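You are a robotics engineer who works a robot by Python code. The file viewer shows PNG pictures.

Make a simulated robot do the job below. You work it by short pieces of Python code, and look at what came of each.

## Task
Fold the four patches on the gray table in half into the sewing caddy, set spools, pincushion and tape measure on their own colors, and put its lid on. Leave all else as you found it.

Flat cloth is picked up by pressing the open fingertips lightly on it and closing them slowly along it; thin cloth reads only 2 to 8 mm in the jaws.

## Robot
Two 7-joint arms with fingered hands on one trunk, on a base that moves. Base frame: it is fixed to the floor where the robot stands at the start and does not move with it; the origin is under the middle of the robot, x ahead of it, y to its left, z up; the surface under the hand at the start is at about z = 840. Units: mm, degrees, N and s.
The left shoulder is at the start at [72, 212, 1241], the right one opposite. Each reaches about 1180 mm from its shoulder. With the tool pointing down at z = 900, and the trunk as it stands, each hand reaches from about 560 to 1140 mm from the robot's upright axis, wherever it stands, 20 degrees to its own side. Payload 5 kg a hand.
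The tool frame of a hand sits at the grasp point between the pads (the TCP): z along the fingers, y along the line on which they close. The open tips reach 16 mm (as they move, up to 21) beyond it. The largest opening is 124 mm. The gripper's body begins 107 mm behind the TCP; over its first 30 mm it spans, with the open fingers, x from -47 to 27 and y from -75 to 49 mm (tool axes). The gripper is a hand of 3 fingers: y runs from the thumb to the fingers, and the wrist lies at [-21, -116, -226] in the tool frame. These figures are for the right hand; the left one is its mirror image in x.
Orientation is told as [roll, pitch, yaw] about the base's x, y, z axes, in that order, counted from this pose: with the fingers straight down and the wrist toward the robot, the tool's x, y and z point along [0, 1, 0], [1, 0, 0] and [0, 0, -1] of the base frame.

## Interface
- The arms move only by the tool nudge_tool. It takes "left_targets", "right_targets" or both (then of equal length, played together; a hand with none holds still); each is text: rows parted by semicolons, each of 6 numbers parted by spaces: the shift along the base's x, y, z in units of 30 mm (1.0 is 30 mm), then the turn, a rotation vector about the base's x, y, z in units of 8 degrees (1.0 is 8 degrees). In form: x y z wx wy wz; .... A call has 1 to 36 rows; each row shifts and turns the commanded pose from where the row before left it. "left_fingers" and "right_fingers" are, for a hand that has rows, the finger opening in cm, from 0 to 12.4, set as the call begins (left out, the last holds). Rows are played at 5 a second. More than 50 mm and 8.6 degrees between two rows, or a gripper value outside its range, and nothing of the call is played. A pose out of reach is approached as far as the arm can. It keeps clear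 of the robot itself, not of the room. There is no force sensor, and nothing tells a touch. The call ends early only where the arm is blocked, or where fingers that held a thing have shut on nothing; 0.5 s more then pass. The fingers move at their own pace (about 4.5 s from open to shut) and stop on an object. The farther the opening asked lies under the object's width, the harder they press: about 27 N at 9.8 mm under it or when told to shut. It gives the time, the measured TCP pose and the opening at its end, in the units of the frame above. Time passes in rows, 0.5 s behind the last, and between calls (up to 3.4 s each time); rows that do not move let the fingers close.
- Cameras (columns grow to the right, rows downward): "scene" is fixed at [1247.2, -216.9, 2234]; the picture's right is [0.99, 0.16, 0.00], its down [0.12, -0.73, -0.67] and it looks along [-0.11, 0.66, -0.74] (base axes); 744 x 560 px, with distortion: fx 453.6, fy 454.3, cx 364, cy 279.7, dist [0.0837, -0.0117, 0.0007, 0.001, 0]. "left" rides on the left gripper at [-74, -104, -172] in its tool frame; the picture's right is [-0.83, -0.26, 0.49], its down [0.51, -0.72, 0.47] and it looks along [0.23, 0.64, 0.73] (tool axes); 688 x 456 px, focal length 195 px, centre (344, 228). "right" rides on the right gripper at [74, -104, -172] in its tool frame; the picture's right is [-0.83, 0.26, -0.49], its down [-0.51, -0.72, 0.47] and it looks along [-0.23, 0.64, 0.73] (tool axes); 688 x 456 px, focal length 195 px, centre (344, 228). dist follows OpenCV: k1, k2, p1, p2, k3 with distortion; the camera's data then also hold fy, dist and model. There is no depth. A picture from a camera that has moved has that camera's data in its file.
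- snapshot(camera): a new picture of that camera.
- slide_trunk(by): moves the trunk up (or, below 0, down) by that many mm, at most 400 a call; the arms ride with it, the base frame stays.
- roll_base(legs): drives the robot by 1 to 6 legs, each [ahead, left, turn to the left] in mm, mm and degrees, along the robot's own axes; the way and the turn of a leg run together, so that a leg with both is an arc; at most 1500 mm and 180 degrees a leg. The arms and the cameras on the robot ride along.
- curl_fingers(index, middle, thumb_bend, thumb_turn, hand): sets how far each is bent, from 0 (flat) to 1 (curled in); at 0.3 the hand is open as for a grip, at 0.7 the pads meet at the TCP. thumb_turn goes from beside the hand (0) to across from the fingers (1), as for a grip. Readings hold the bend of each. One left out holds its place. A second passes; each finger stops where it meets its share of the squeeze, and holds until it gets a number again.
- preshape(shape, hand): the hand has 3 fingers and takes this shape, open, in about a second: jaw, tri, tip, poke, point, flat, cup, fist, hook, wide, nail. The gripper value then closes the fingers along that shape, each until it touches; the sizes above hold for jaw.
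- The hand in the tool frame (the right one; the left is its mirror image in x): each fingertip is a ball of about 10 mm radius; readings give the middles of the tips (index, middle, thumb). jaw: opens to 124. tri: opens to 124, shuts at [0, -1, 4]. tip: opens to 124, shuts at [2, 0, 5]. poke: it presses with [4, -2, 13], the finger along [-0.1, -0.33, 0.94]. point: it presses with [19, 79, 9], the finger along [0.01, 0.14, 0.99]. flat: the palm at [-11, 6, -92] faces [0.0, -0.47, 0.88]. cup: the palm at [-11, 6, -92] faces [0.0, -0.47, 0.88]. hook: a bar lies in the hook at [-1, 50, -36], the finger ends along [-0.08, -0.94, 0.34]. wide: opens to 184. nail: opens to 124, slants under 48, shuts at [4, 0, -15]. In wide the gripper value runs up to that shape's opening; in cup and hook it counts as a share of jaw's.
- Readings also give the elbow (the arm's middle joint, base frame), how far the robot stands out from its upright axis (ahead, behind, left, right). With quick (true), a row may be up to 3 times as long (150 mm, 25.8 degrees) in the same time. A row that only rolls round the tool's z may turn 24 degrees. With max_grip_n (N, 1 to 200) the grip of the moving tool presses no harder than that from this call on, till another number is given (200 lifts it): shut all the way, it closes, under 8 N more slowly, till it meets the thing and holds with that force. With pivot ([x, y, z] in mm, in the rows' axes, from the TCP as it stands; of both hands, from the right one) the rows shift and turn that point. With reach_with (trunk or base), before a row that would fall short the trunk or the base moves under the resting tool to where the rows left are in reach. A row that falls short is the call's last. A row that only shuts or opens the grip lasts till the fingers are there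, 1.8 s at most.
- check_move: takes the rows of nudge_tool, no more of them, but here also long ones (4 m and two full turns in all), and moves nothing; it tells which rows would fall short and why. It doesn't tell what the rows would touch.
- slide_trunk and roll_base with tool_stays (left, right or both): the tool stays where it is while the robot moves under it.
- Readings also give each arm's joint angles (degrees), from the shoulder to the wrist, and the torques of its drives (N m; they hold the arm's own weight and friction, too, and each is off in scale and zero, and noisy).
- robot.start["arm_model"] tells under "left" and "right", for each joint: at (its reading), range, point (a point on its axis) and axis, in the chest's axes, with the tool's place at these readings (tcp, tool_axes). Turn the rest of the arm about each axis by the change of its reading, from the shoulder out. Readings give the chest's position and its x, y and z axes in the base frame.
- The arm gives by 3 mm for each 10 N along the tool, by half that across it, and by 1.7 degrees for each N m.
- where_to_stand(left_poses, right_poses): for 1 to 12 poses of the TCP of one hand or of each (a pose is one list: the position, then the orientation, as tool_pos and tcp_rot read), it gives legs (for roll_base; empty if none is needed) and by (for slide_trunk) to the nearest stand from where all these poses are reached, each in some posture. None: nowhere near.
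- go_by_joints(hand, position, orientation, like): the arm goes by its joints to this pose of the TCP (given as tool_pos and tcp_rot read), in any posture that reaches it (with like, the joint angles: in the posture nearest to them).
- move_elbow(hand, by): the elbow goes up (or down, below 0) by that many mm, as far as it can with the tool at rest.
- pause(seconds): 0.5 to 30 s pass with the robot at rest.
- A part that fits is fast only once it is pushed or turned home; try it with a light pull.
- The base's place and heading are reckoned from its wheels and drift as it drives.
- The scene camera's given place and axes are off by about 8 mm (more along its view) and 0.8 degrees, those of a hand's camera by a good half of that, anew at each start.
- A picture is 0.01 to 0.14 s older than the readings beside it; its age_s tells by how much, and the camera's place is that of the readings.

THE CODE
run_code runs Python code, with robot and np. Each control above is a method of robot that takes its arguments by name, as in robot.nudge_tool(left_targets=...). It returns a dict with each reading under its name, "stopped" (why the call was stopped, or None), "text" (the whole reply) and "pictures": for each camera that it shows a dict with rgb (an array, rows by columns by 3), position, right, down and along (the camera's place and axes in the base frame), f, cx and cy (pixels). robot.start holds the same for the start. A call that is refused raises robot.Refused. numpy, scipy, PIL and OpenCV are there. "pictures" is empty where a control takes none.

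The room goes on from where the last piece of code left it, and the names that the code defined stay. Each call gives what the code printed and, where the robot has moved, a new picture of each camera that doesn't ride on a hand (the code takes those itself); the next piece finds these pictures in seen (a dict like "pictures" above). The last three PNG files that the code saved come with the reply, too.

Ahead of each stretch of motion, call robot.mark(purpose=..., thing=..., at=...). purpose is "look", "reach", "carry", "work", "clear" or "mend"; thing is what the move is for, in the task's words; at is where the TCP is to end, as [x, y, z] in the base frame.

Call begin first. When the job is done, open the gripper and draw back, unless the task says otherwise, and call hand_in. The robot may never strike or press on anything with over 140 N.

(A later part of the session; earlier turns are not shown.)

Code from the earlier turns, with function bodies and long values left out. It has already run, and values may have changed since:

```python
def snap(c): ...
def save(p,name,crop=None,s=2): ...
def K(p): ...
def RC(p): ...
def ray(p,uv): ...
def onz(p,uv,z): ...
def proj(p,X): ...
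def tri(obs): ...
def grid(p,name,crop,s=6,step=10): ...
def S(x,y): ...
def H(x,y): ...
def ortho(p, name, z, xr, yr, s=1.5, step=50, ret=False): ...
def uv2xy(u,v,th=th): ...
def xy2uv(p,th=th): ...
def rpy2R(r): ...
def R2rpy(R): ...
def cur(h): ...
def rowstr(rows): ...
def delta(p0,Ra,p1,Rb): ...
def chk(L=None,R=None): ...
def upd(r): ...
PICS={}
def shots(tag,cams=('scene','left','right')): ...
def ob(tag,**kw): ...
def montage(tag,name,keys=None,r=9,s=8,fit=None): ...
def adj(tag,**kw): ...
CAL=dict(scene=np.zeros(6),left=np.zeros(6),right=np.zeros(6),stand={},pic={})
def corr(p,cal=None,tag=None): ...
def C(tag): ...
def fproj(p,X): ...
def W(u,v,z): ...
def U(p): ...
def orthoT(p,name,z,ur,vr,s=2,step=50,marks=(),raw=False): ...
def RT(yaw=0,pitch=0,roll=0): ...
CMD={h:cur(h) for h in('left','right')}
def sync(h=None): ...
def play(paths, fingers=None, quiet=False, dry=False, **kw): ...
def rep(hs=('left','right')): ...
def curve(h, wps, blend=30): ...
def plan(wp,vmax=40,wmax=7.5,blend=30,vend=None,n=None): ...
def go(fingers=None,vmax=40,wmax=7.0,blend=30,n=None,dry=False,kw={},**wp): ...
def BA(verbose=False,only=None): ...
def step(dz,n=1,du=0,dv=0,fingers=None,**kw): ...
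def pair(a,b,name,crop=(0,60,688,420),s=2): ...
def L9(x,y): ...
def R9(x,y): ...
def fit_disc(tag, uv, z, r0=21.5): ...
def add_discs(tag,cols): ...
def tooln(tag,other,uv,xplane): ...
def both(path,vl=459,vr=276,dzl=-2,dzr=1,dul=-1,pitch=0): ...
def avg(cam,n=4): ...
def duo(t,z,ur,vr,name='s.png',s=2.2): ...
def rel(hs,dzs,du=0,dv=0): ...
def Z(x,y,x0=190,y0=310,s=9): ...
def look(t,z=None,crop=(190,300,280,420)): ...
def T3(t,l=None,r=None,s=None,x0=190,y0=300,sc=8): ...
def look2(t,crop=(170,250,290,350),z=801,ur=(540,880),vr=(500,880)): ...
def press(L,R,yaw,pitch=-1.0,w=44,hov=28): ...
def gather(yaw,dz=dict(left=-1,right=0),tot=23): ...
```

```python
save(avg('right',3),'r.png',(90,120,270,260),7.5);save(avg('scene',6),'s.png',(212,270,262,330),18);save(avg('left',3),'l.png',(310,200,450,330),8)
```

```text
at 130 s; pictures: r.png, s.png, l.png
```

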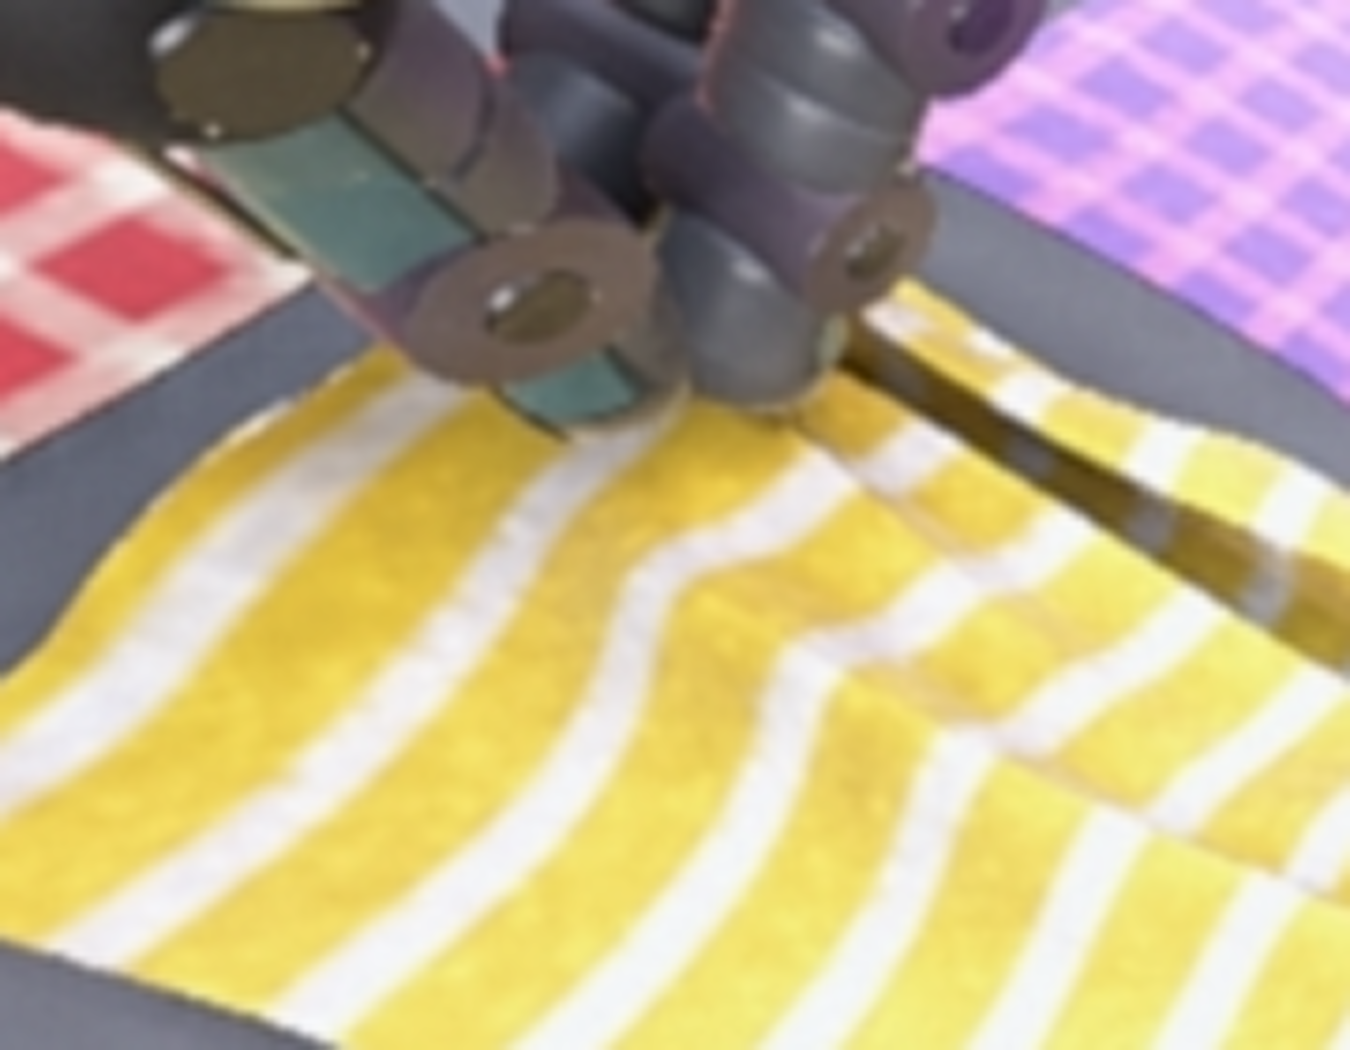

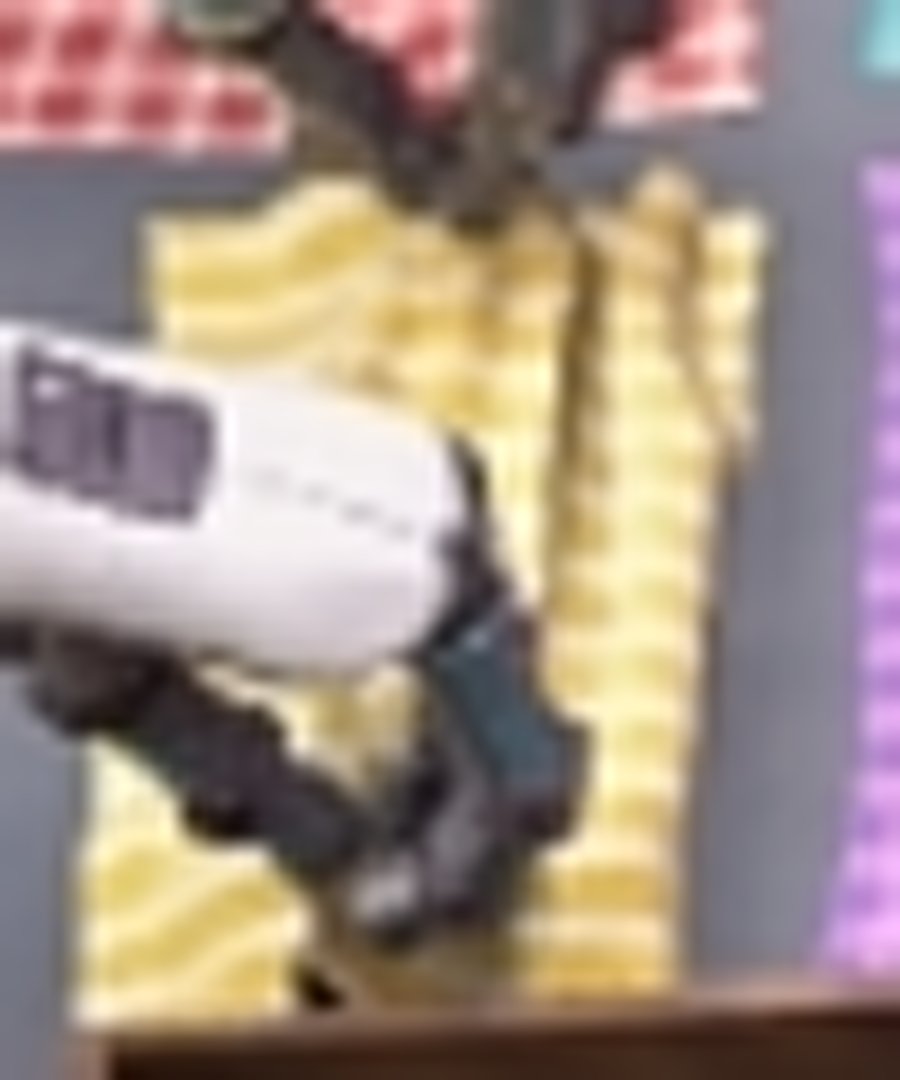

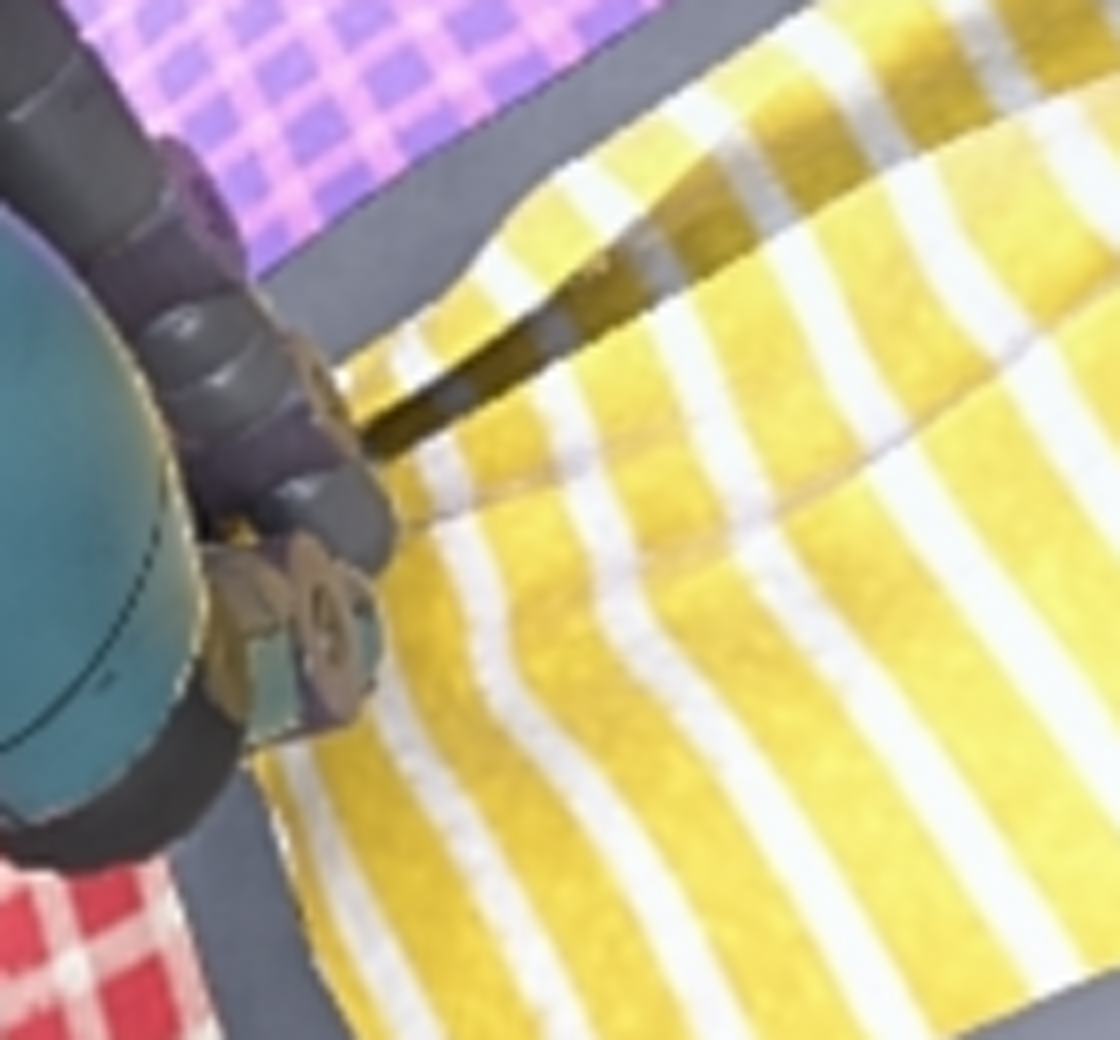

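```python
import inspect
rep()
```

```text
left t 130.1 uvz [763.  763.7 845.7] err [ 0.  -0.3 -0.3] rot [ 0.2 -0.3  0.2] w 0.0 tips [[-7.6, -3.3, 2.0], [14.2, -4.1, 1.9], [0.6, -15.5, 1.2]] tipz [843.7 843.8 844.4] 
   tq [39.61, 4.24, 12.75, 7.89, -0.87, 0.17, 0.21] q [88.2, 40.2, -73.2, 104.7, 36.2, -73.3, 61.1]
right t 130.1 uvz [749.3 580.7 848.9] err [-0.7 -1.3 -1.1] rot [0.1 0.  0. ] w 7.7 tips [[8.7, 14.0, 4.0], [-16.2, 9.7, 4.4], [2.4, -3.4, -0.1]] tipz [844.9 844.5 849. ] 
   tq [39.58, 1.91, 17.09, 3.07, -1.12, 0.56, -0.06] q [97.7, 40.6, -85.9, 106.7, 38.3, -72.4, 72.8]
at 130 s; pictures: none, as the robot has not moved
```

```python
look2('34')
```

```text
at 130 s; pictures: l.png, r.png, s.png
```

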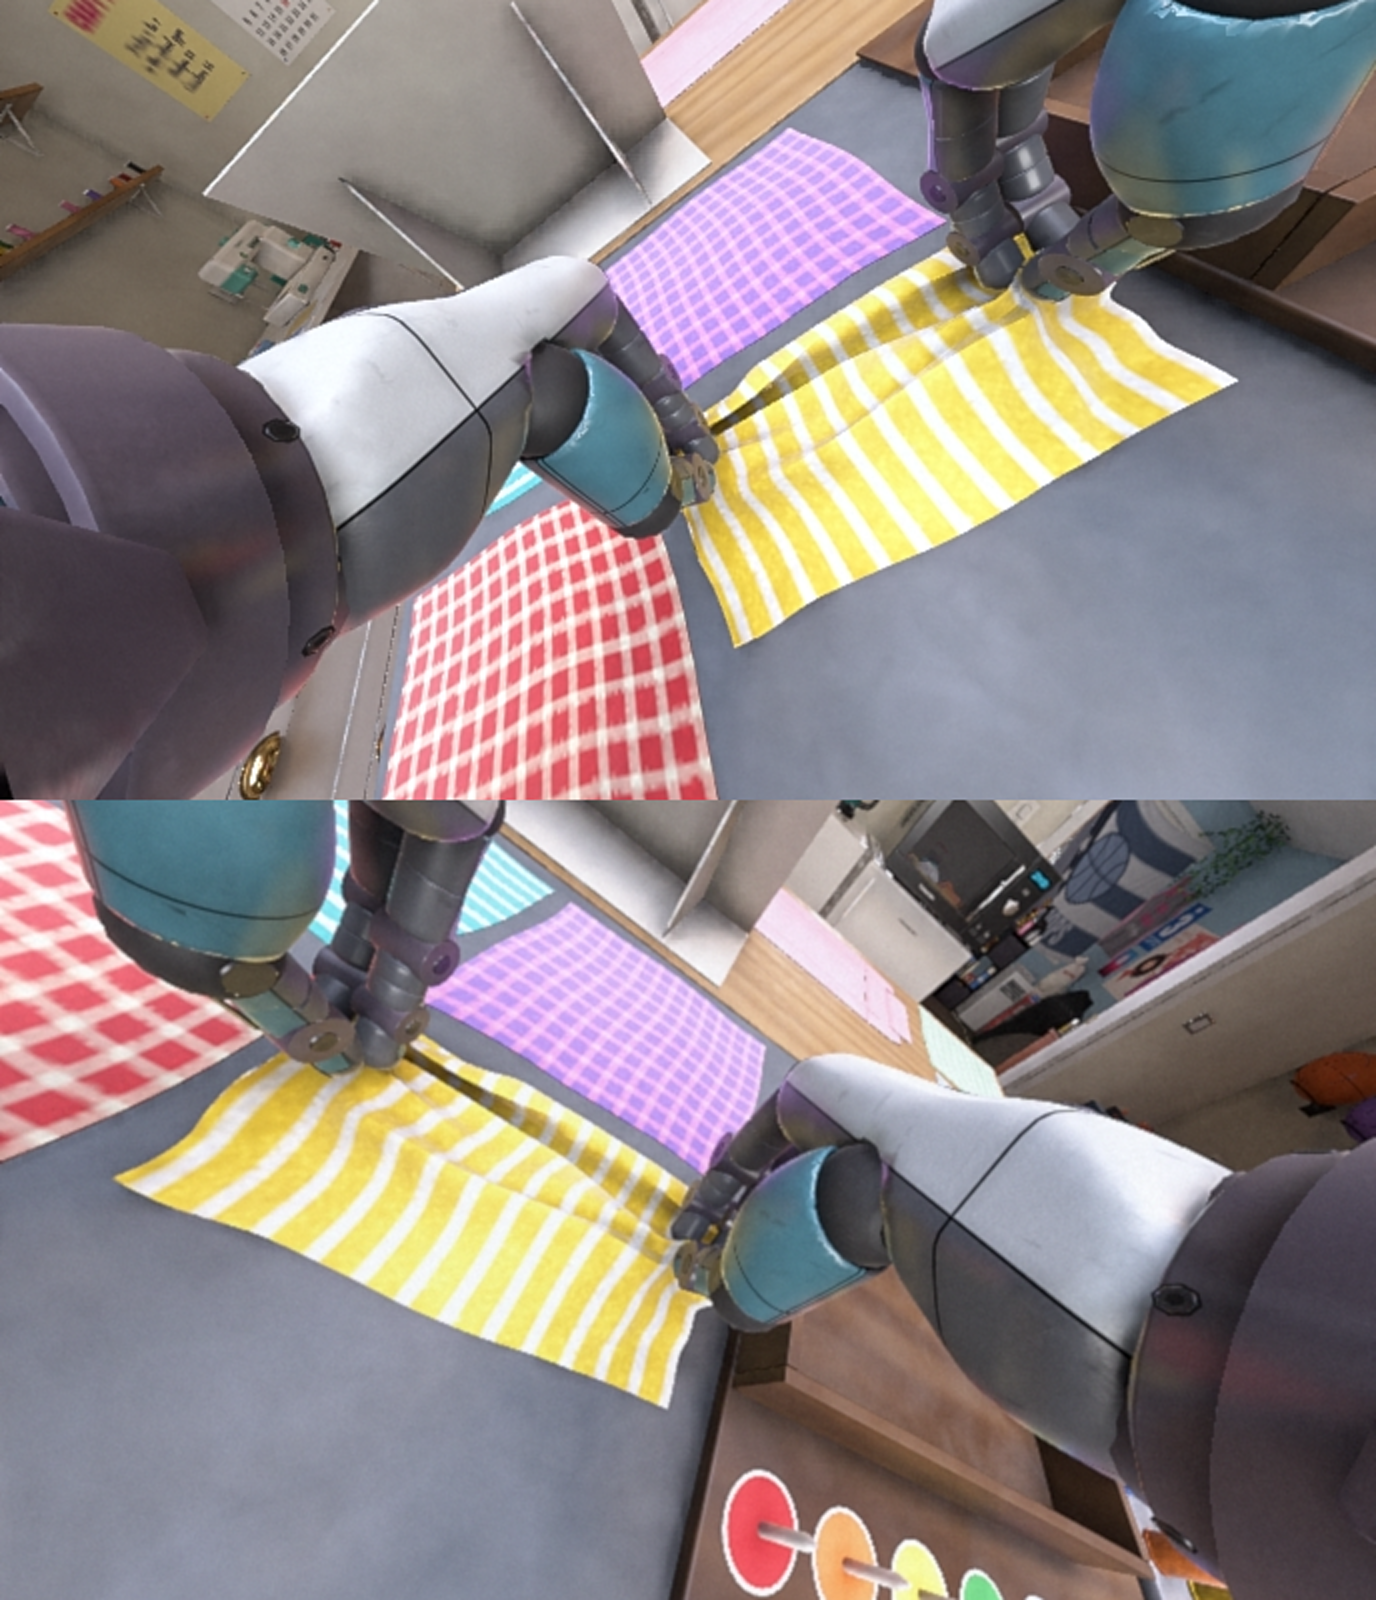

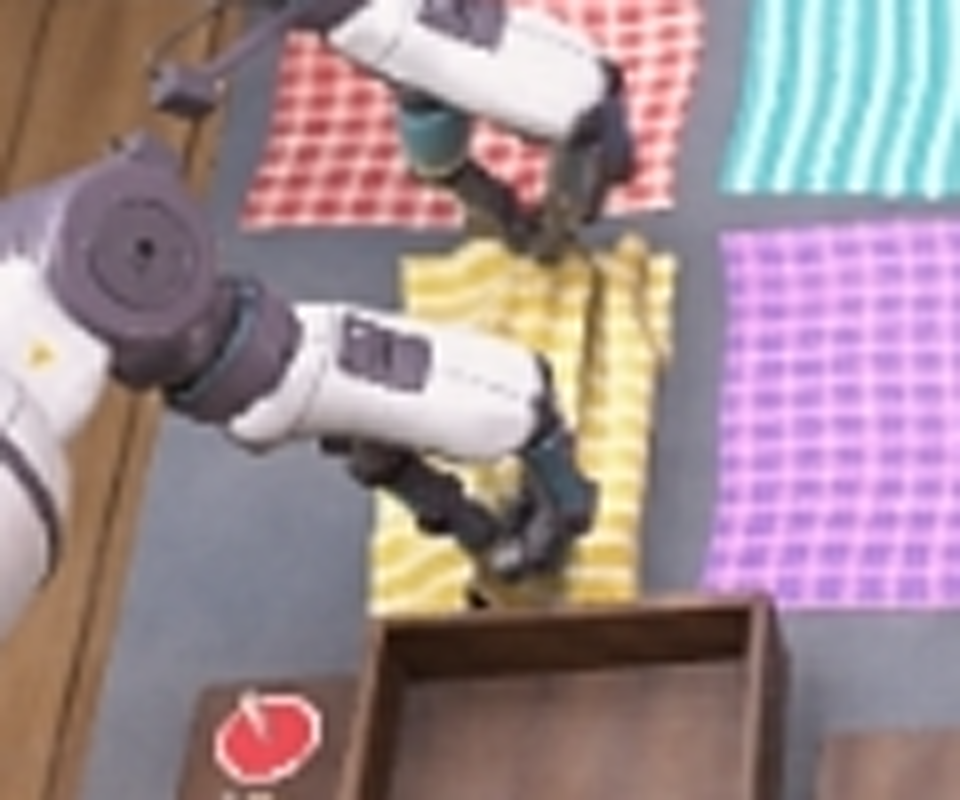

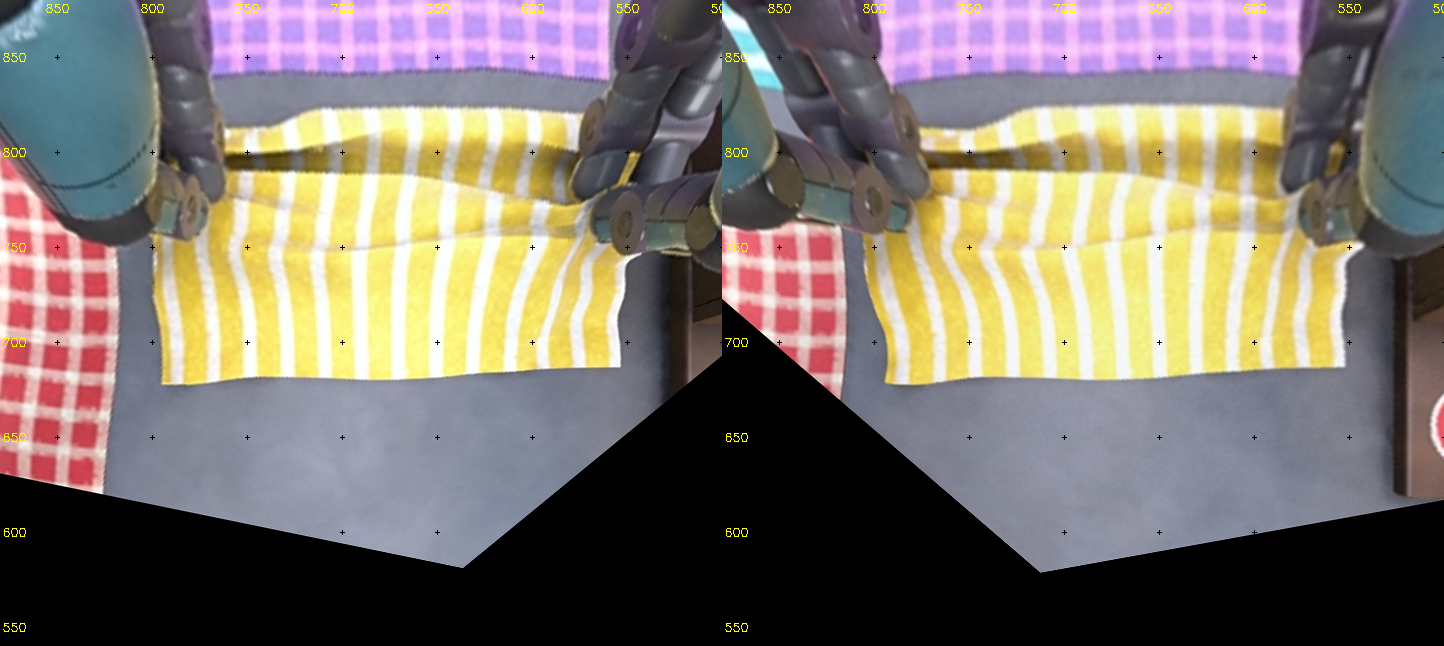

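```python
robot.mark(purpose='carry',thing='yellow patch',at=W(750,582,875).tolist())
play(rel(['left','right'],[8,17,25]))
look2('35')
```

```text
left t 131.3 uvz [762.3 763.7 869.8] err [-0.7 -0.3 -1.2] rot [ 0.1 -0.2  0.2] w 0.0 tips [[-7.6, -3.3, 2.0], [14.2, -4.1, 1.9], [0.6, -15.5, 1.2]] tipz [867.8 867.9 868.5] 
   tq [40.42, 3.94, 12.68, 7.65, -0.64, 0.25, 0.1] q [89.5, 40.5, -72.1, 105.8, 37.8, -75.2, 60.6]
right t 131.3 uvz [749.2 581.2 873. ] err [-0.8 -0.8 -2. ] rot [0.1 0.  0.1] w 7.7 tips [[8.7, 14.0, 4.0], [-16.2, 9.7, 4.4], [2.4, -3.4, -0.1]] tipz [869.  868.6 873.1] 
   tq [39.27, 1.27, 16.95, 3.48, -1.07, 0.52, -0.05] q [99.7, 41.0, -85.5, 107.8, 40.4, -73.7, 72.3]
at 131 s; pictures: scene, l.png, r.png, s.png
```

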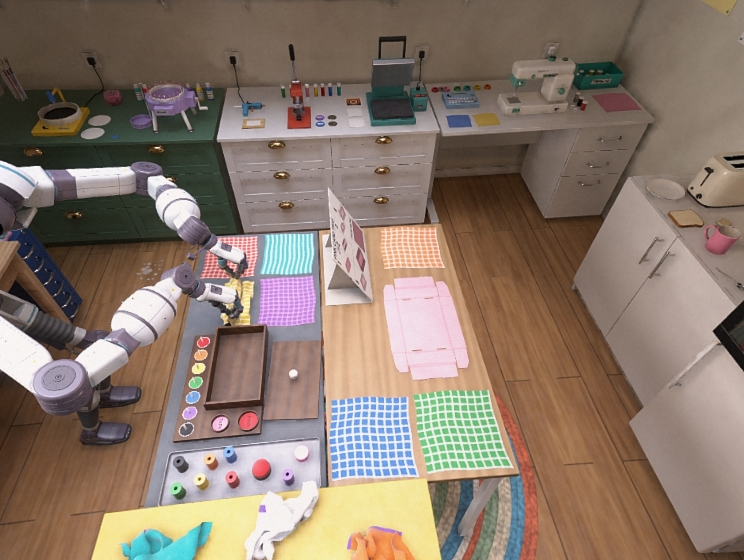

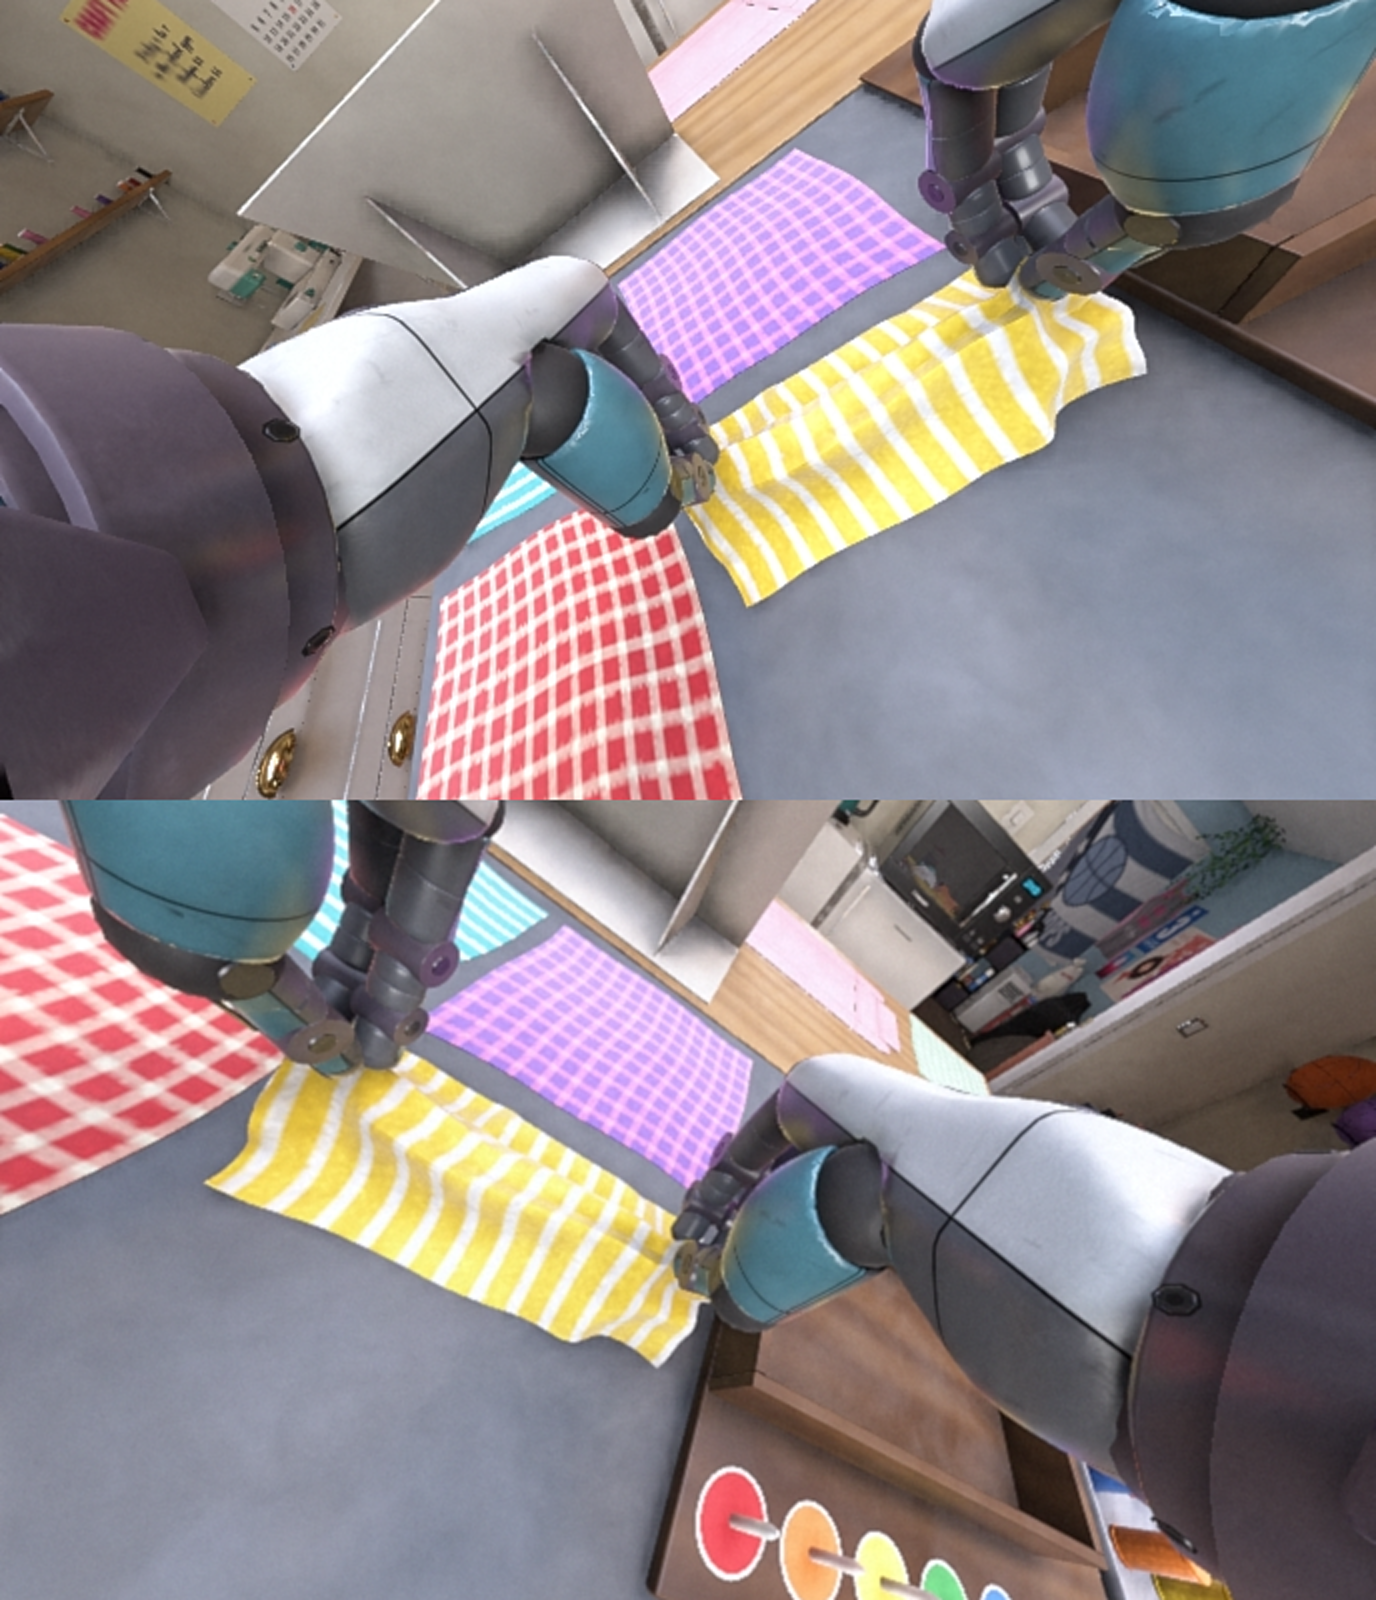

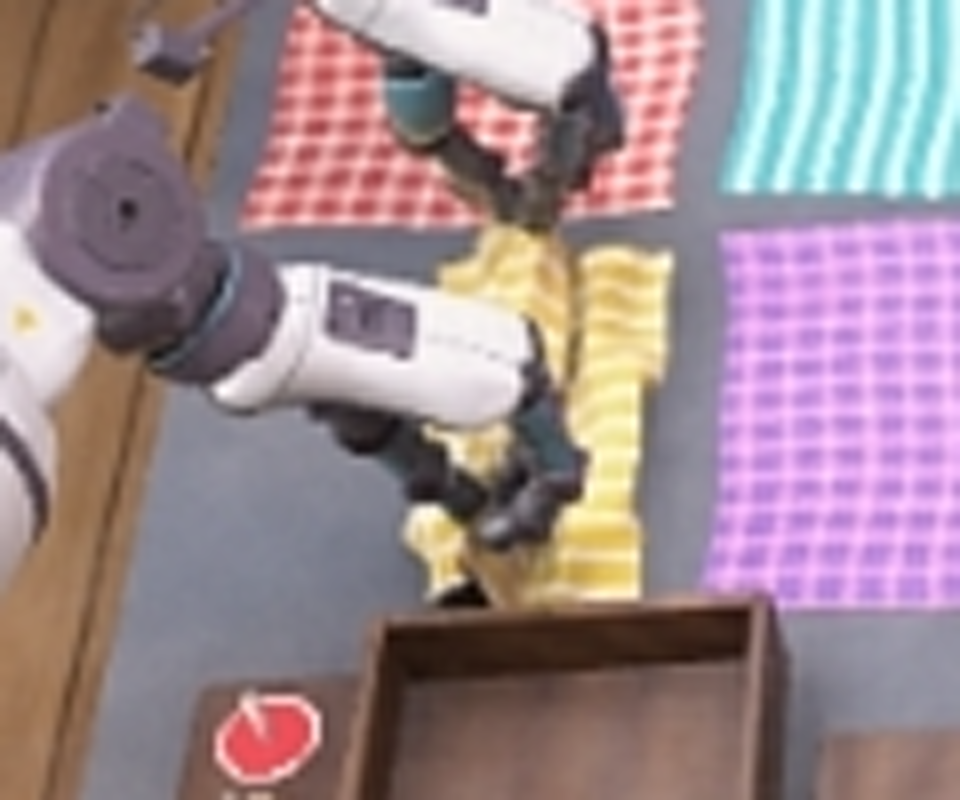

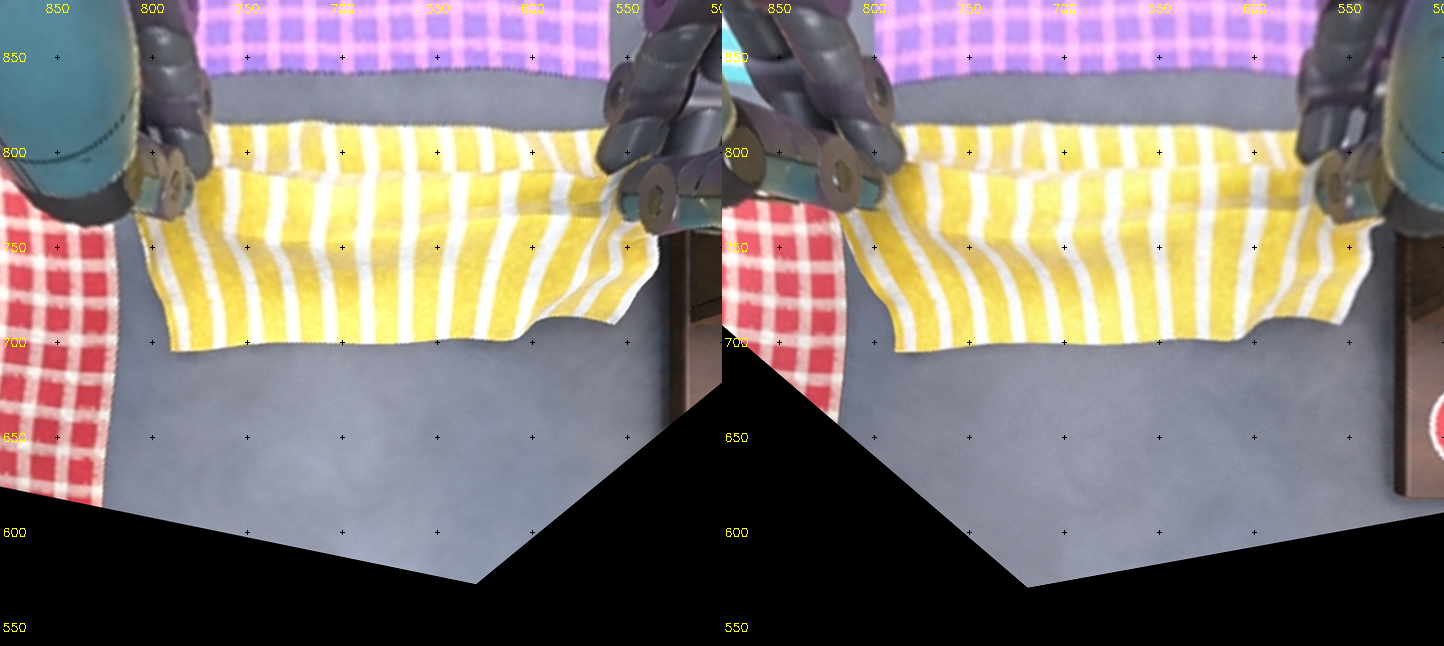

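```python
robot.mark(purpose='carry',thing='yellow patch',at=W(750,582,945).tolist())
go(left=[(W(763,764,942),RT(-3.5,0))],right=[(W(750,582,945),RT(0.5,0))],vmax=18)
look2('36')
```

```text
left t 132.9 uvz [762.6 763.5 941.6] err [-0.4 -0.5 -0.4] rot [ 0.2 -0.3  0.2] w 0.0 tips [[-7.6, -3.3, 2.0], [14.2, -4.1, 1.9], [0.6, -15.5, 1.2]] tipz [939.6 939.7 940.3] 
   tq [40.76, 2.81, 12.58, 5.99, -0.69, 0.2, 0.13] q [94.2, 40.7, -69.7, 107.9, 43.0, -80.2, 59.3]
right t 132.9 uvz [748.8 580.5 943.6] err [-1.2 -1.5 -1.4] rot [0.1 0.  0.1] w 7.7 tips [[8.7, 14.0, 4.0], [-16.2, 9.7, 4.4], [2.4, -3.4, -0.1]] tipz [939.6 939.2 943.7] 
   tq [39.26, 0.39, 17.25, 0.62, -1.22, 0.62, 0.03] q [104.2, 41.5, -82.7, 109.9, 45.9, -78.2, 70.3]
at 133 s; pictures: scene, l.png, r.png, s.png
```

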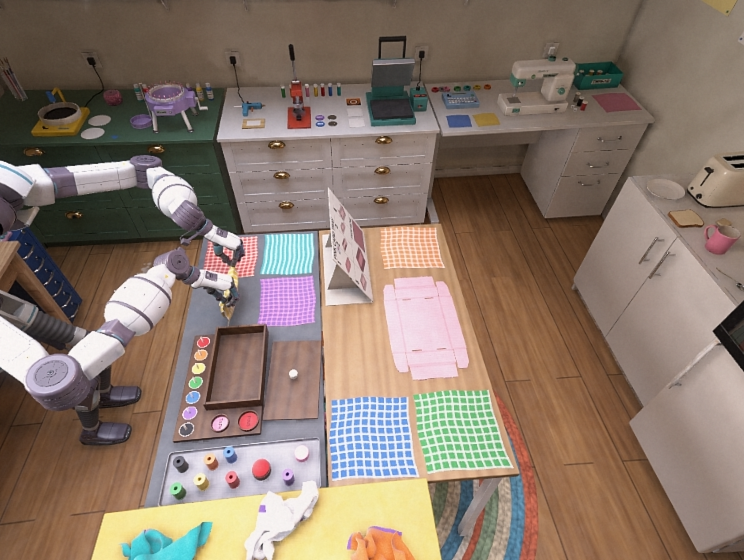

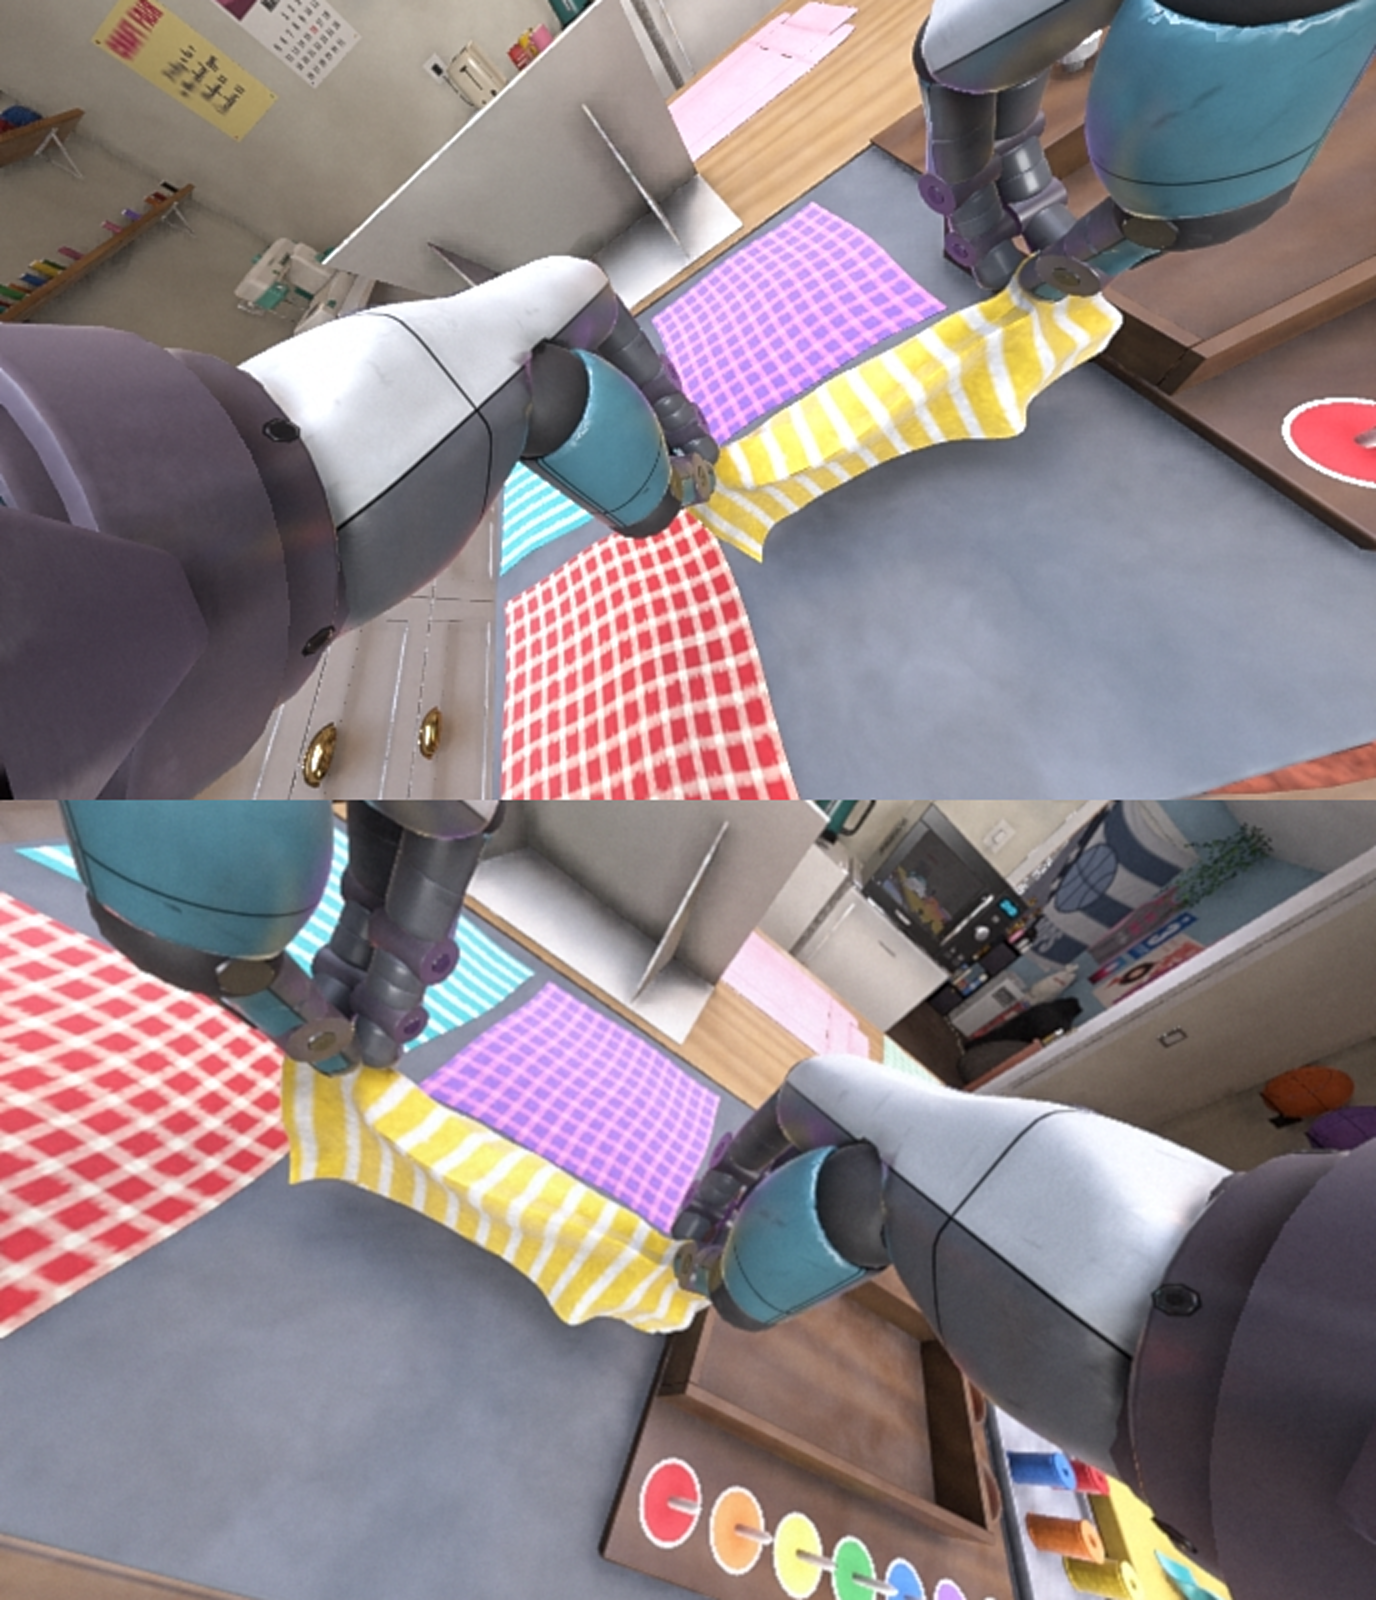

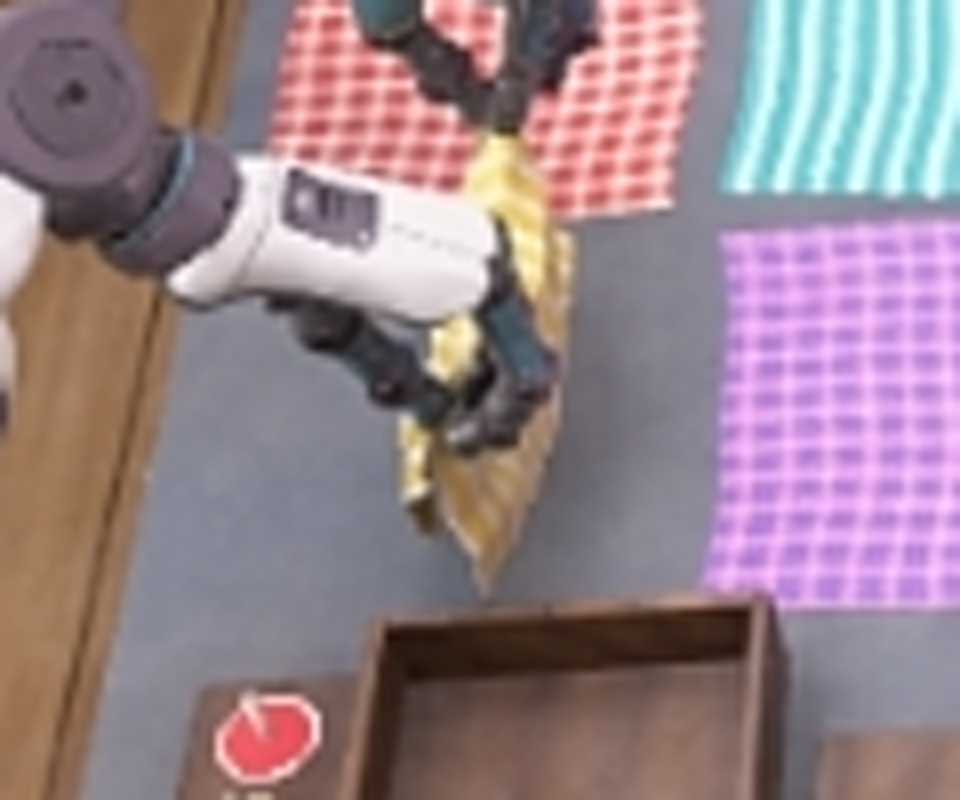

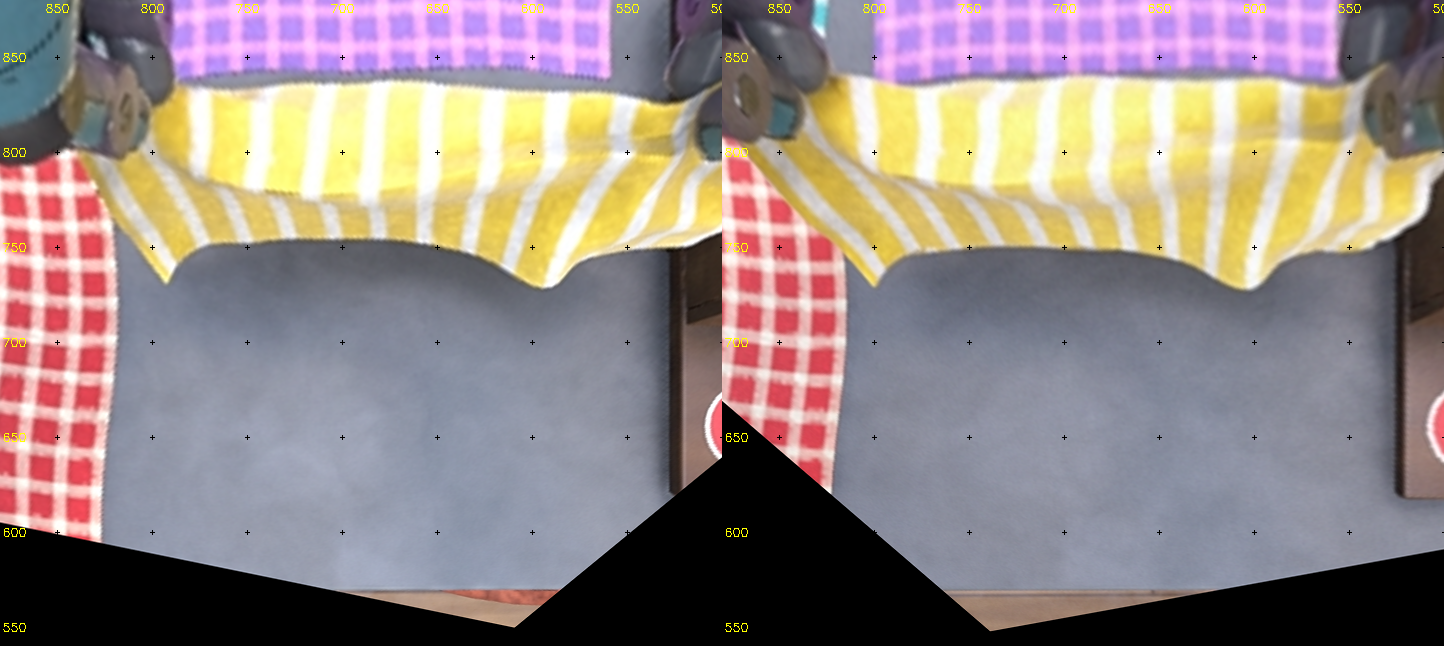

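```python
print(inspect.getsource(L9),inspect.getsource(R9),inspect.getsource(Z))
print('NL',T3('36',l=(762,560),r=(291,1183)))
print('bulge',T3('36',l=(1022,432),r=(568,1322)))
a=avg('scene',8)
save(a,'s.png',(205,255,260,335),12)
for nm,pt in dict(far=(485,592),near=(428,532)).items():
    uv=Z(*pt,170,250,8)
    o,v=ray(C('36s'),uv)
    for vv in (545,555,565):
        ou=U(o);vu=U(v);t=(vv-ou[1])/vu[1];print(nm,vv,ou+t*vu)
```

```text
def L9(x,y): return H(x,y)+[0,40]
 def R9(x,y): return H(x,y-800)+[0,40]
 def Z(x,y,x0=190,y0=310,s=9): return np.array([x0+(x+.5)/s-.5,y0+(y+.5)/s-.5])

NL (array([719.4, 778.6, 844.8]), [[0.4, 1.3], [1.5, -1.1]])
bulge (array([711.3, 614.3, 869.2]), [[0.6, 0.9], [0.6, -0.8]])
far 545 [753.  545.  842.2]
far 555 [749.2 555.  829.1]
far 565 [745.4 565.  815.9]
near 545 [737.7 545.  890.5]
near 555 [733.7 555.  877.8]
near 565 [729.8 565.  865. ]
at 135 s; pictures: s.png
```

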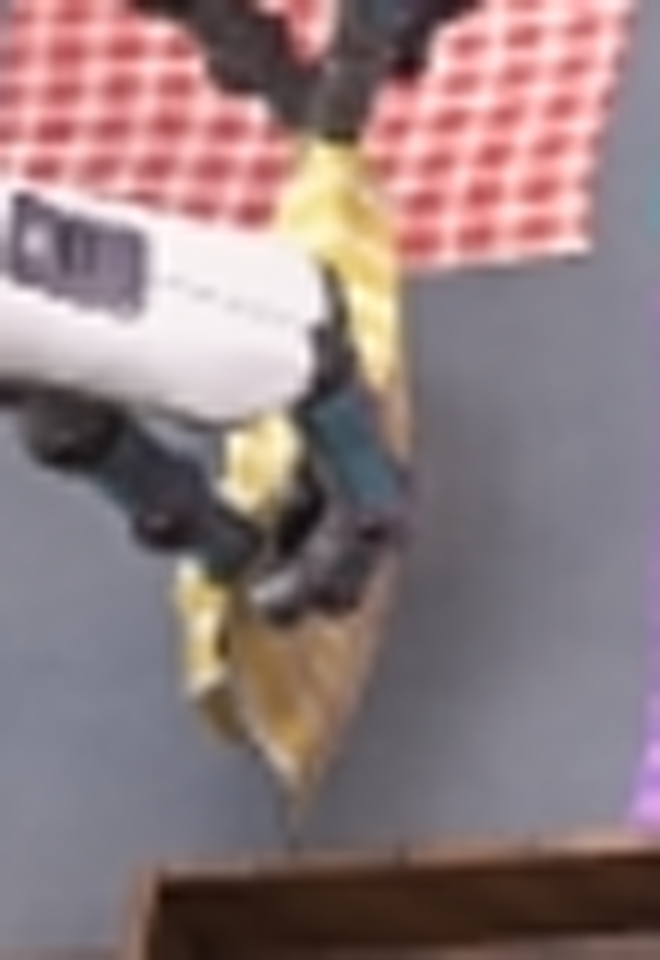

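```python
al=avg('left',4);ar=avg('right',4)
save(al,'l.png',(340,160,580,340),6)
save(ar,'r.png',(130,160,370,320),6)
for nm,pt,vs in [('farL',(572,232),(775,785,795))]:
    uv=Z(*pt,170,250,8)
    o,v=ray(C('36s'),uv)
    for vv in vs:
        ou=U(o);vu=U(v);t=(vv-ou[1])/vu[1];print(nm,vv,ou+t*vu)
```

```text
farL 775 [771.7 775.  836.3]
farL 785 [768.7 785.  825.4]
farL 795 [765.8 795.  814.5]
at 135 s; pictures: l.png, r.png
```

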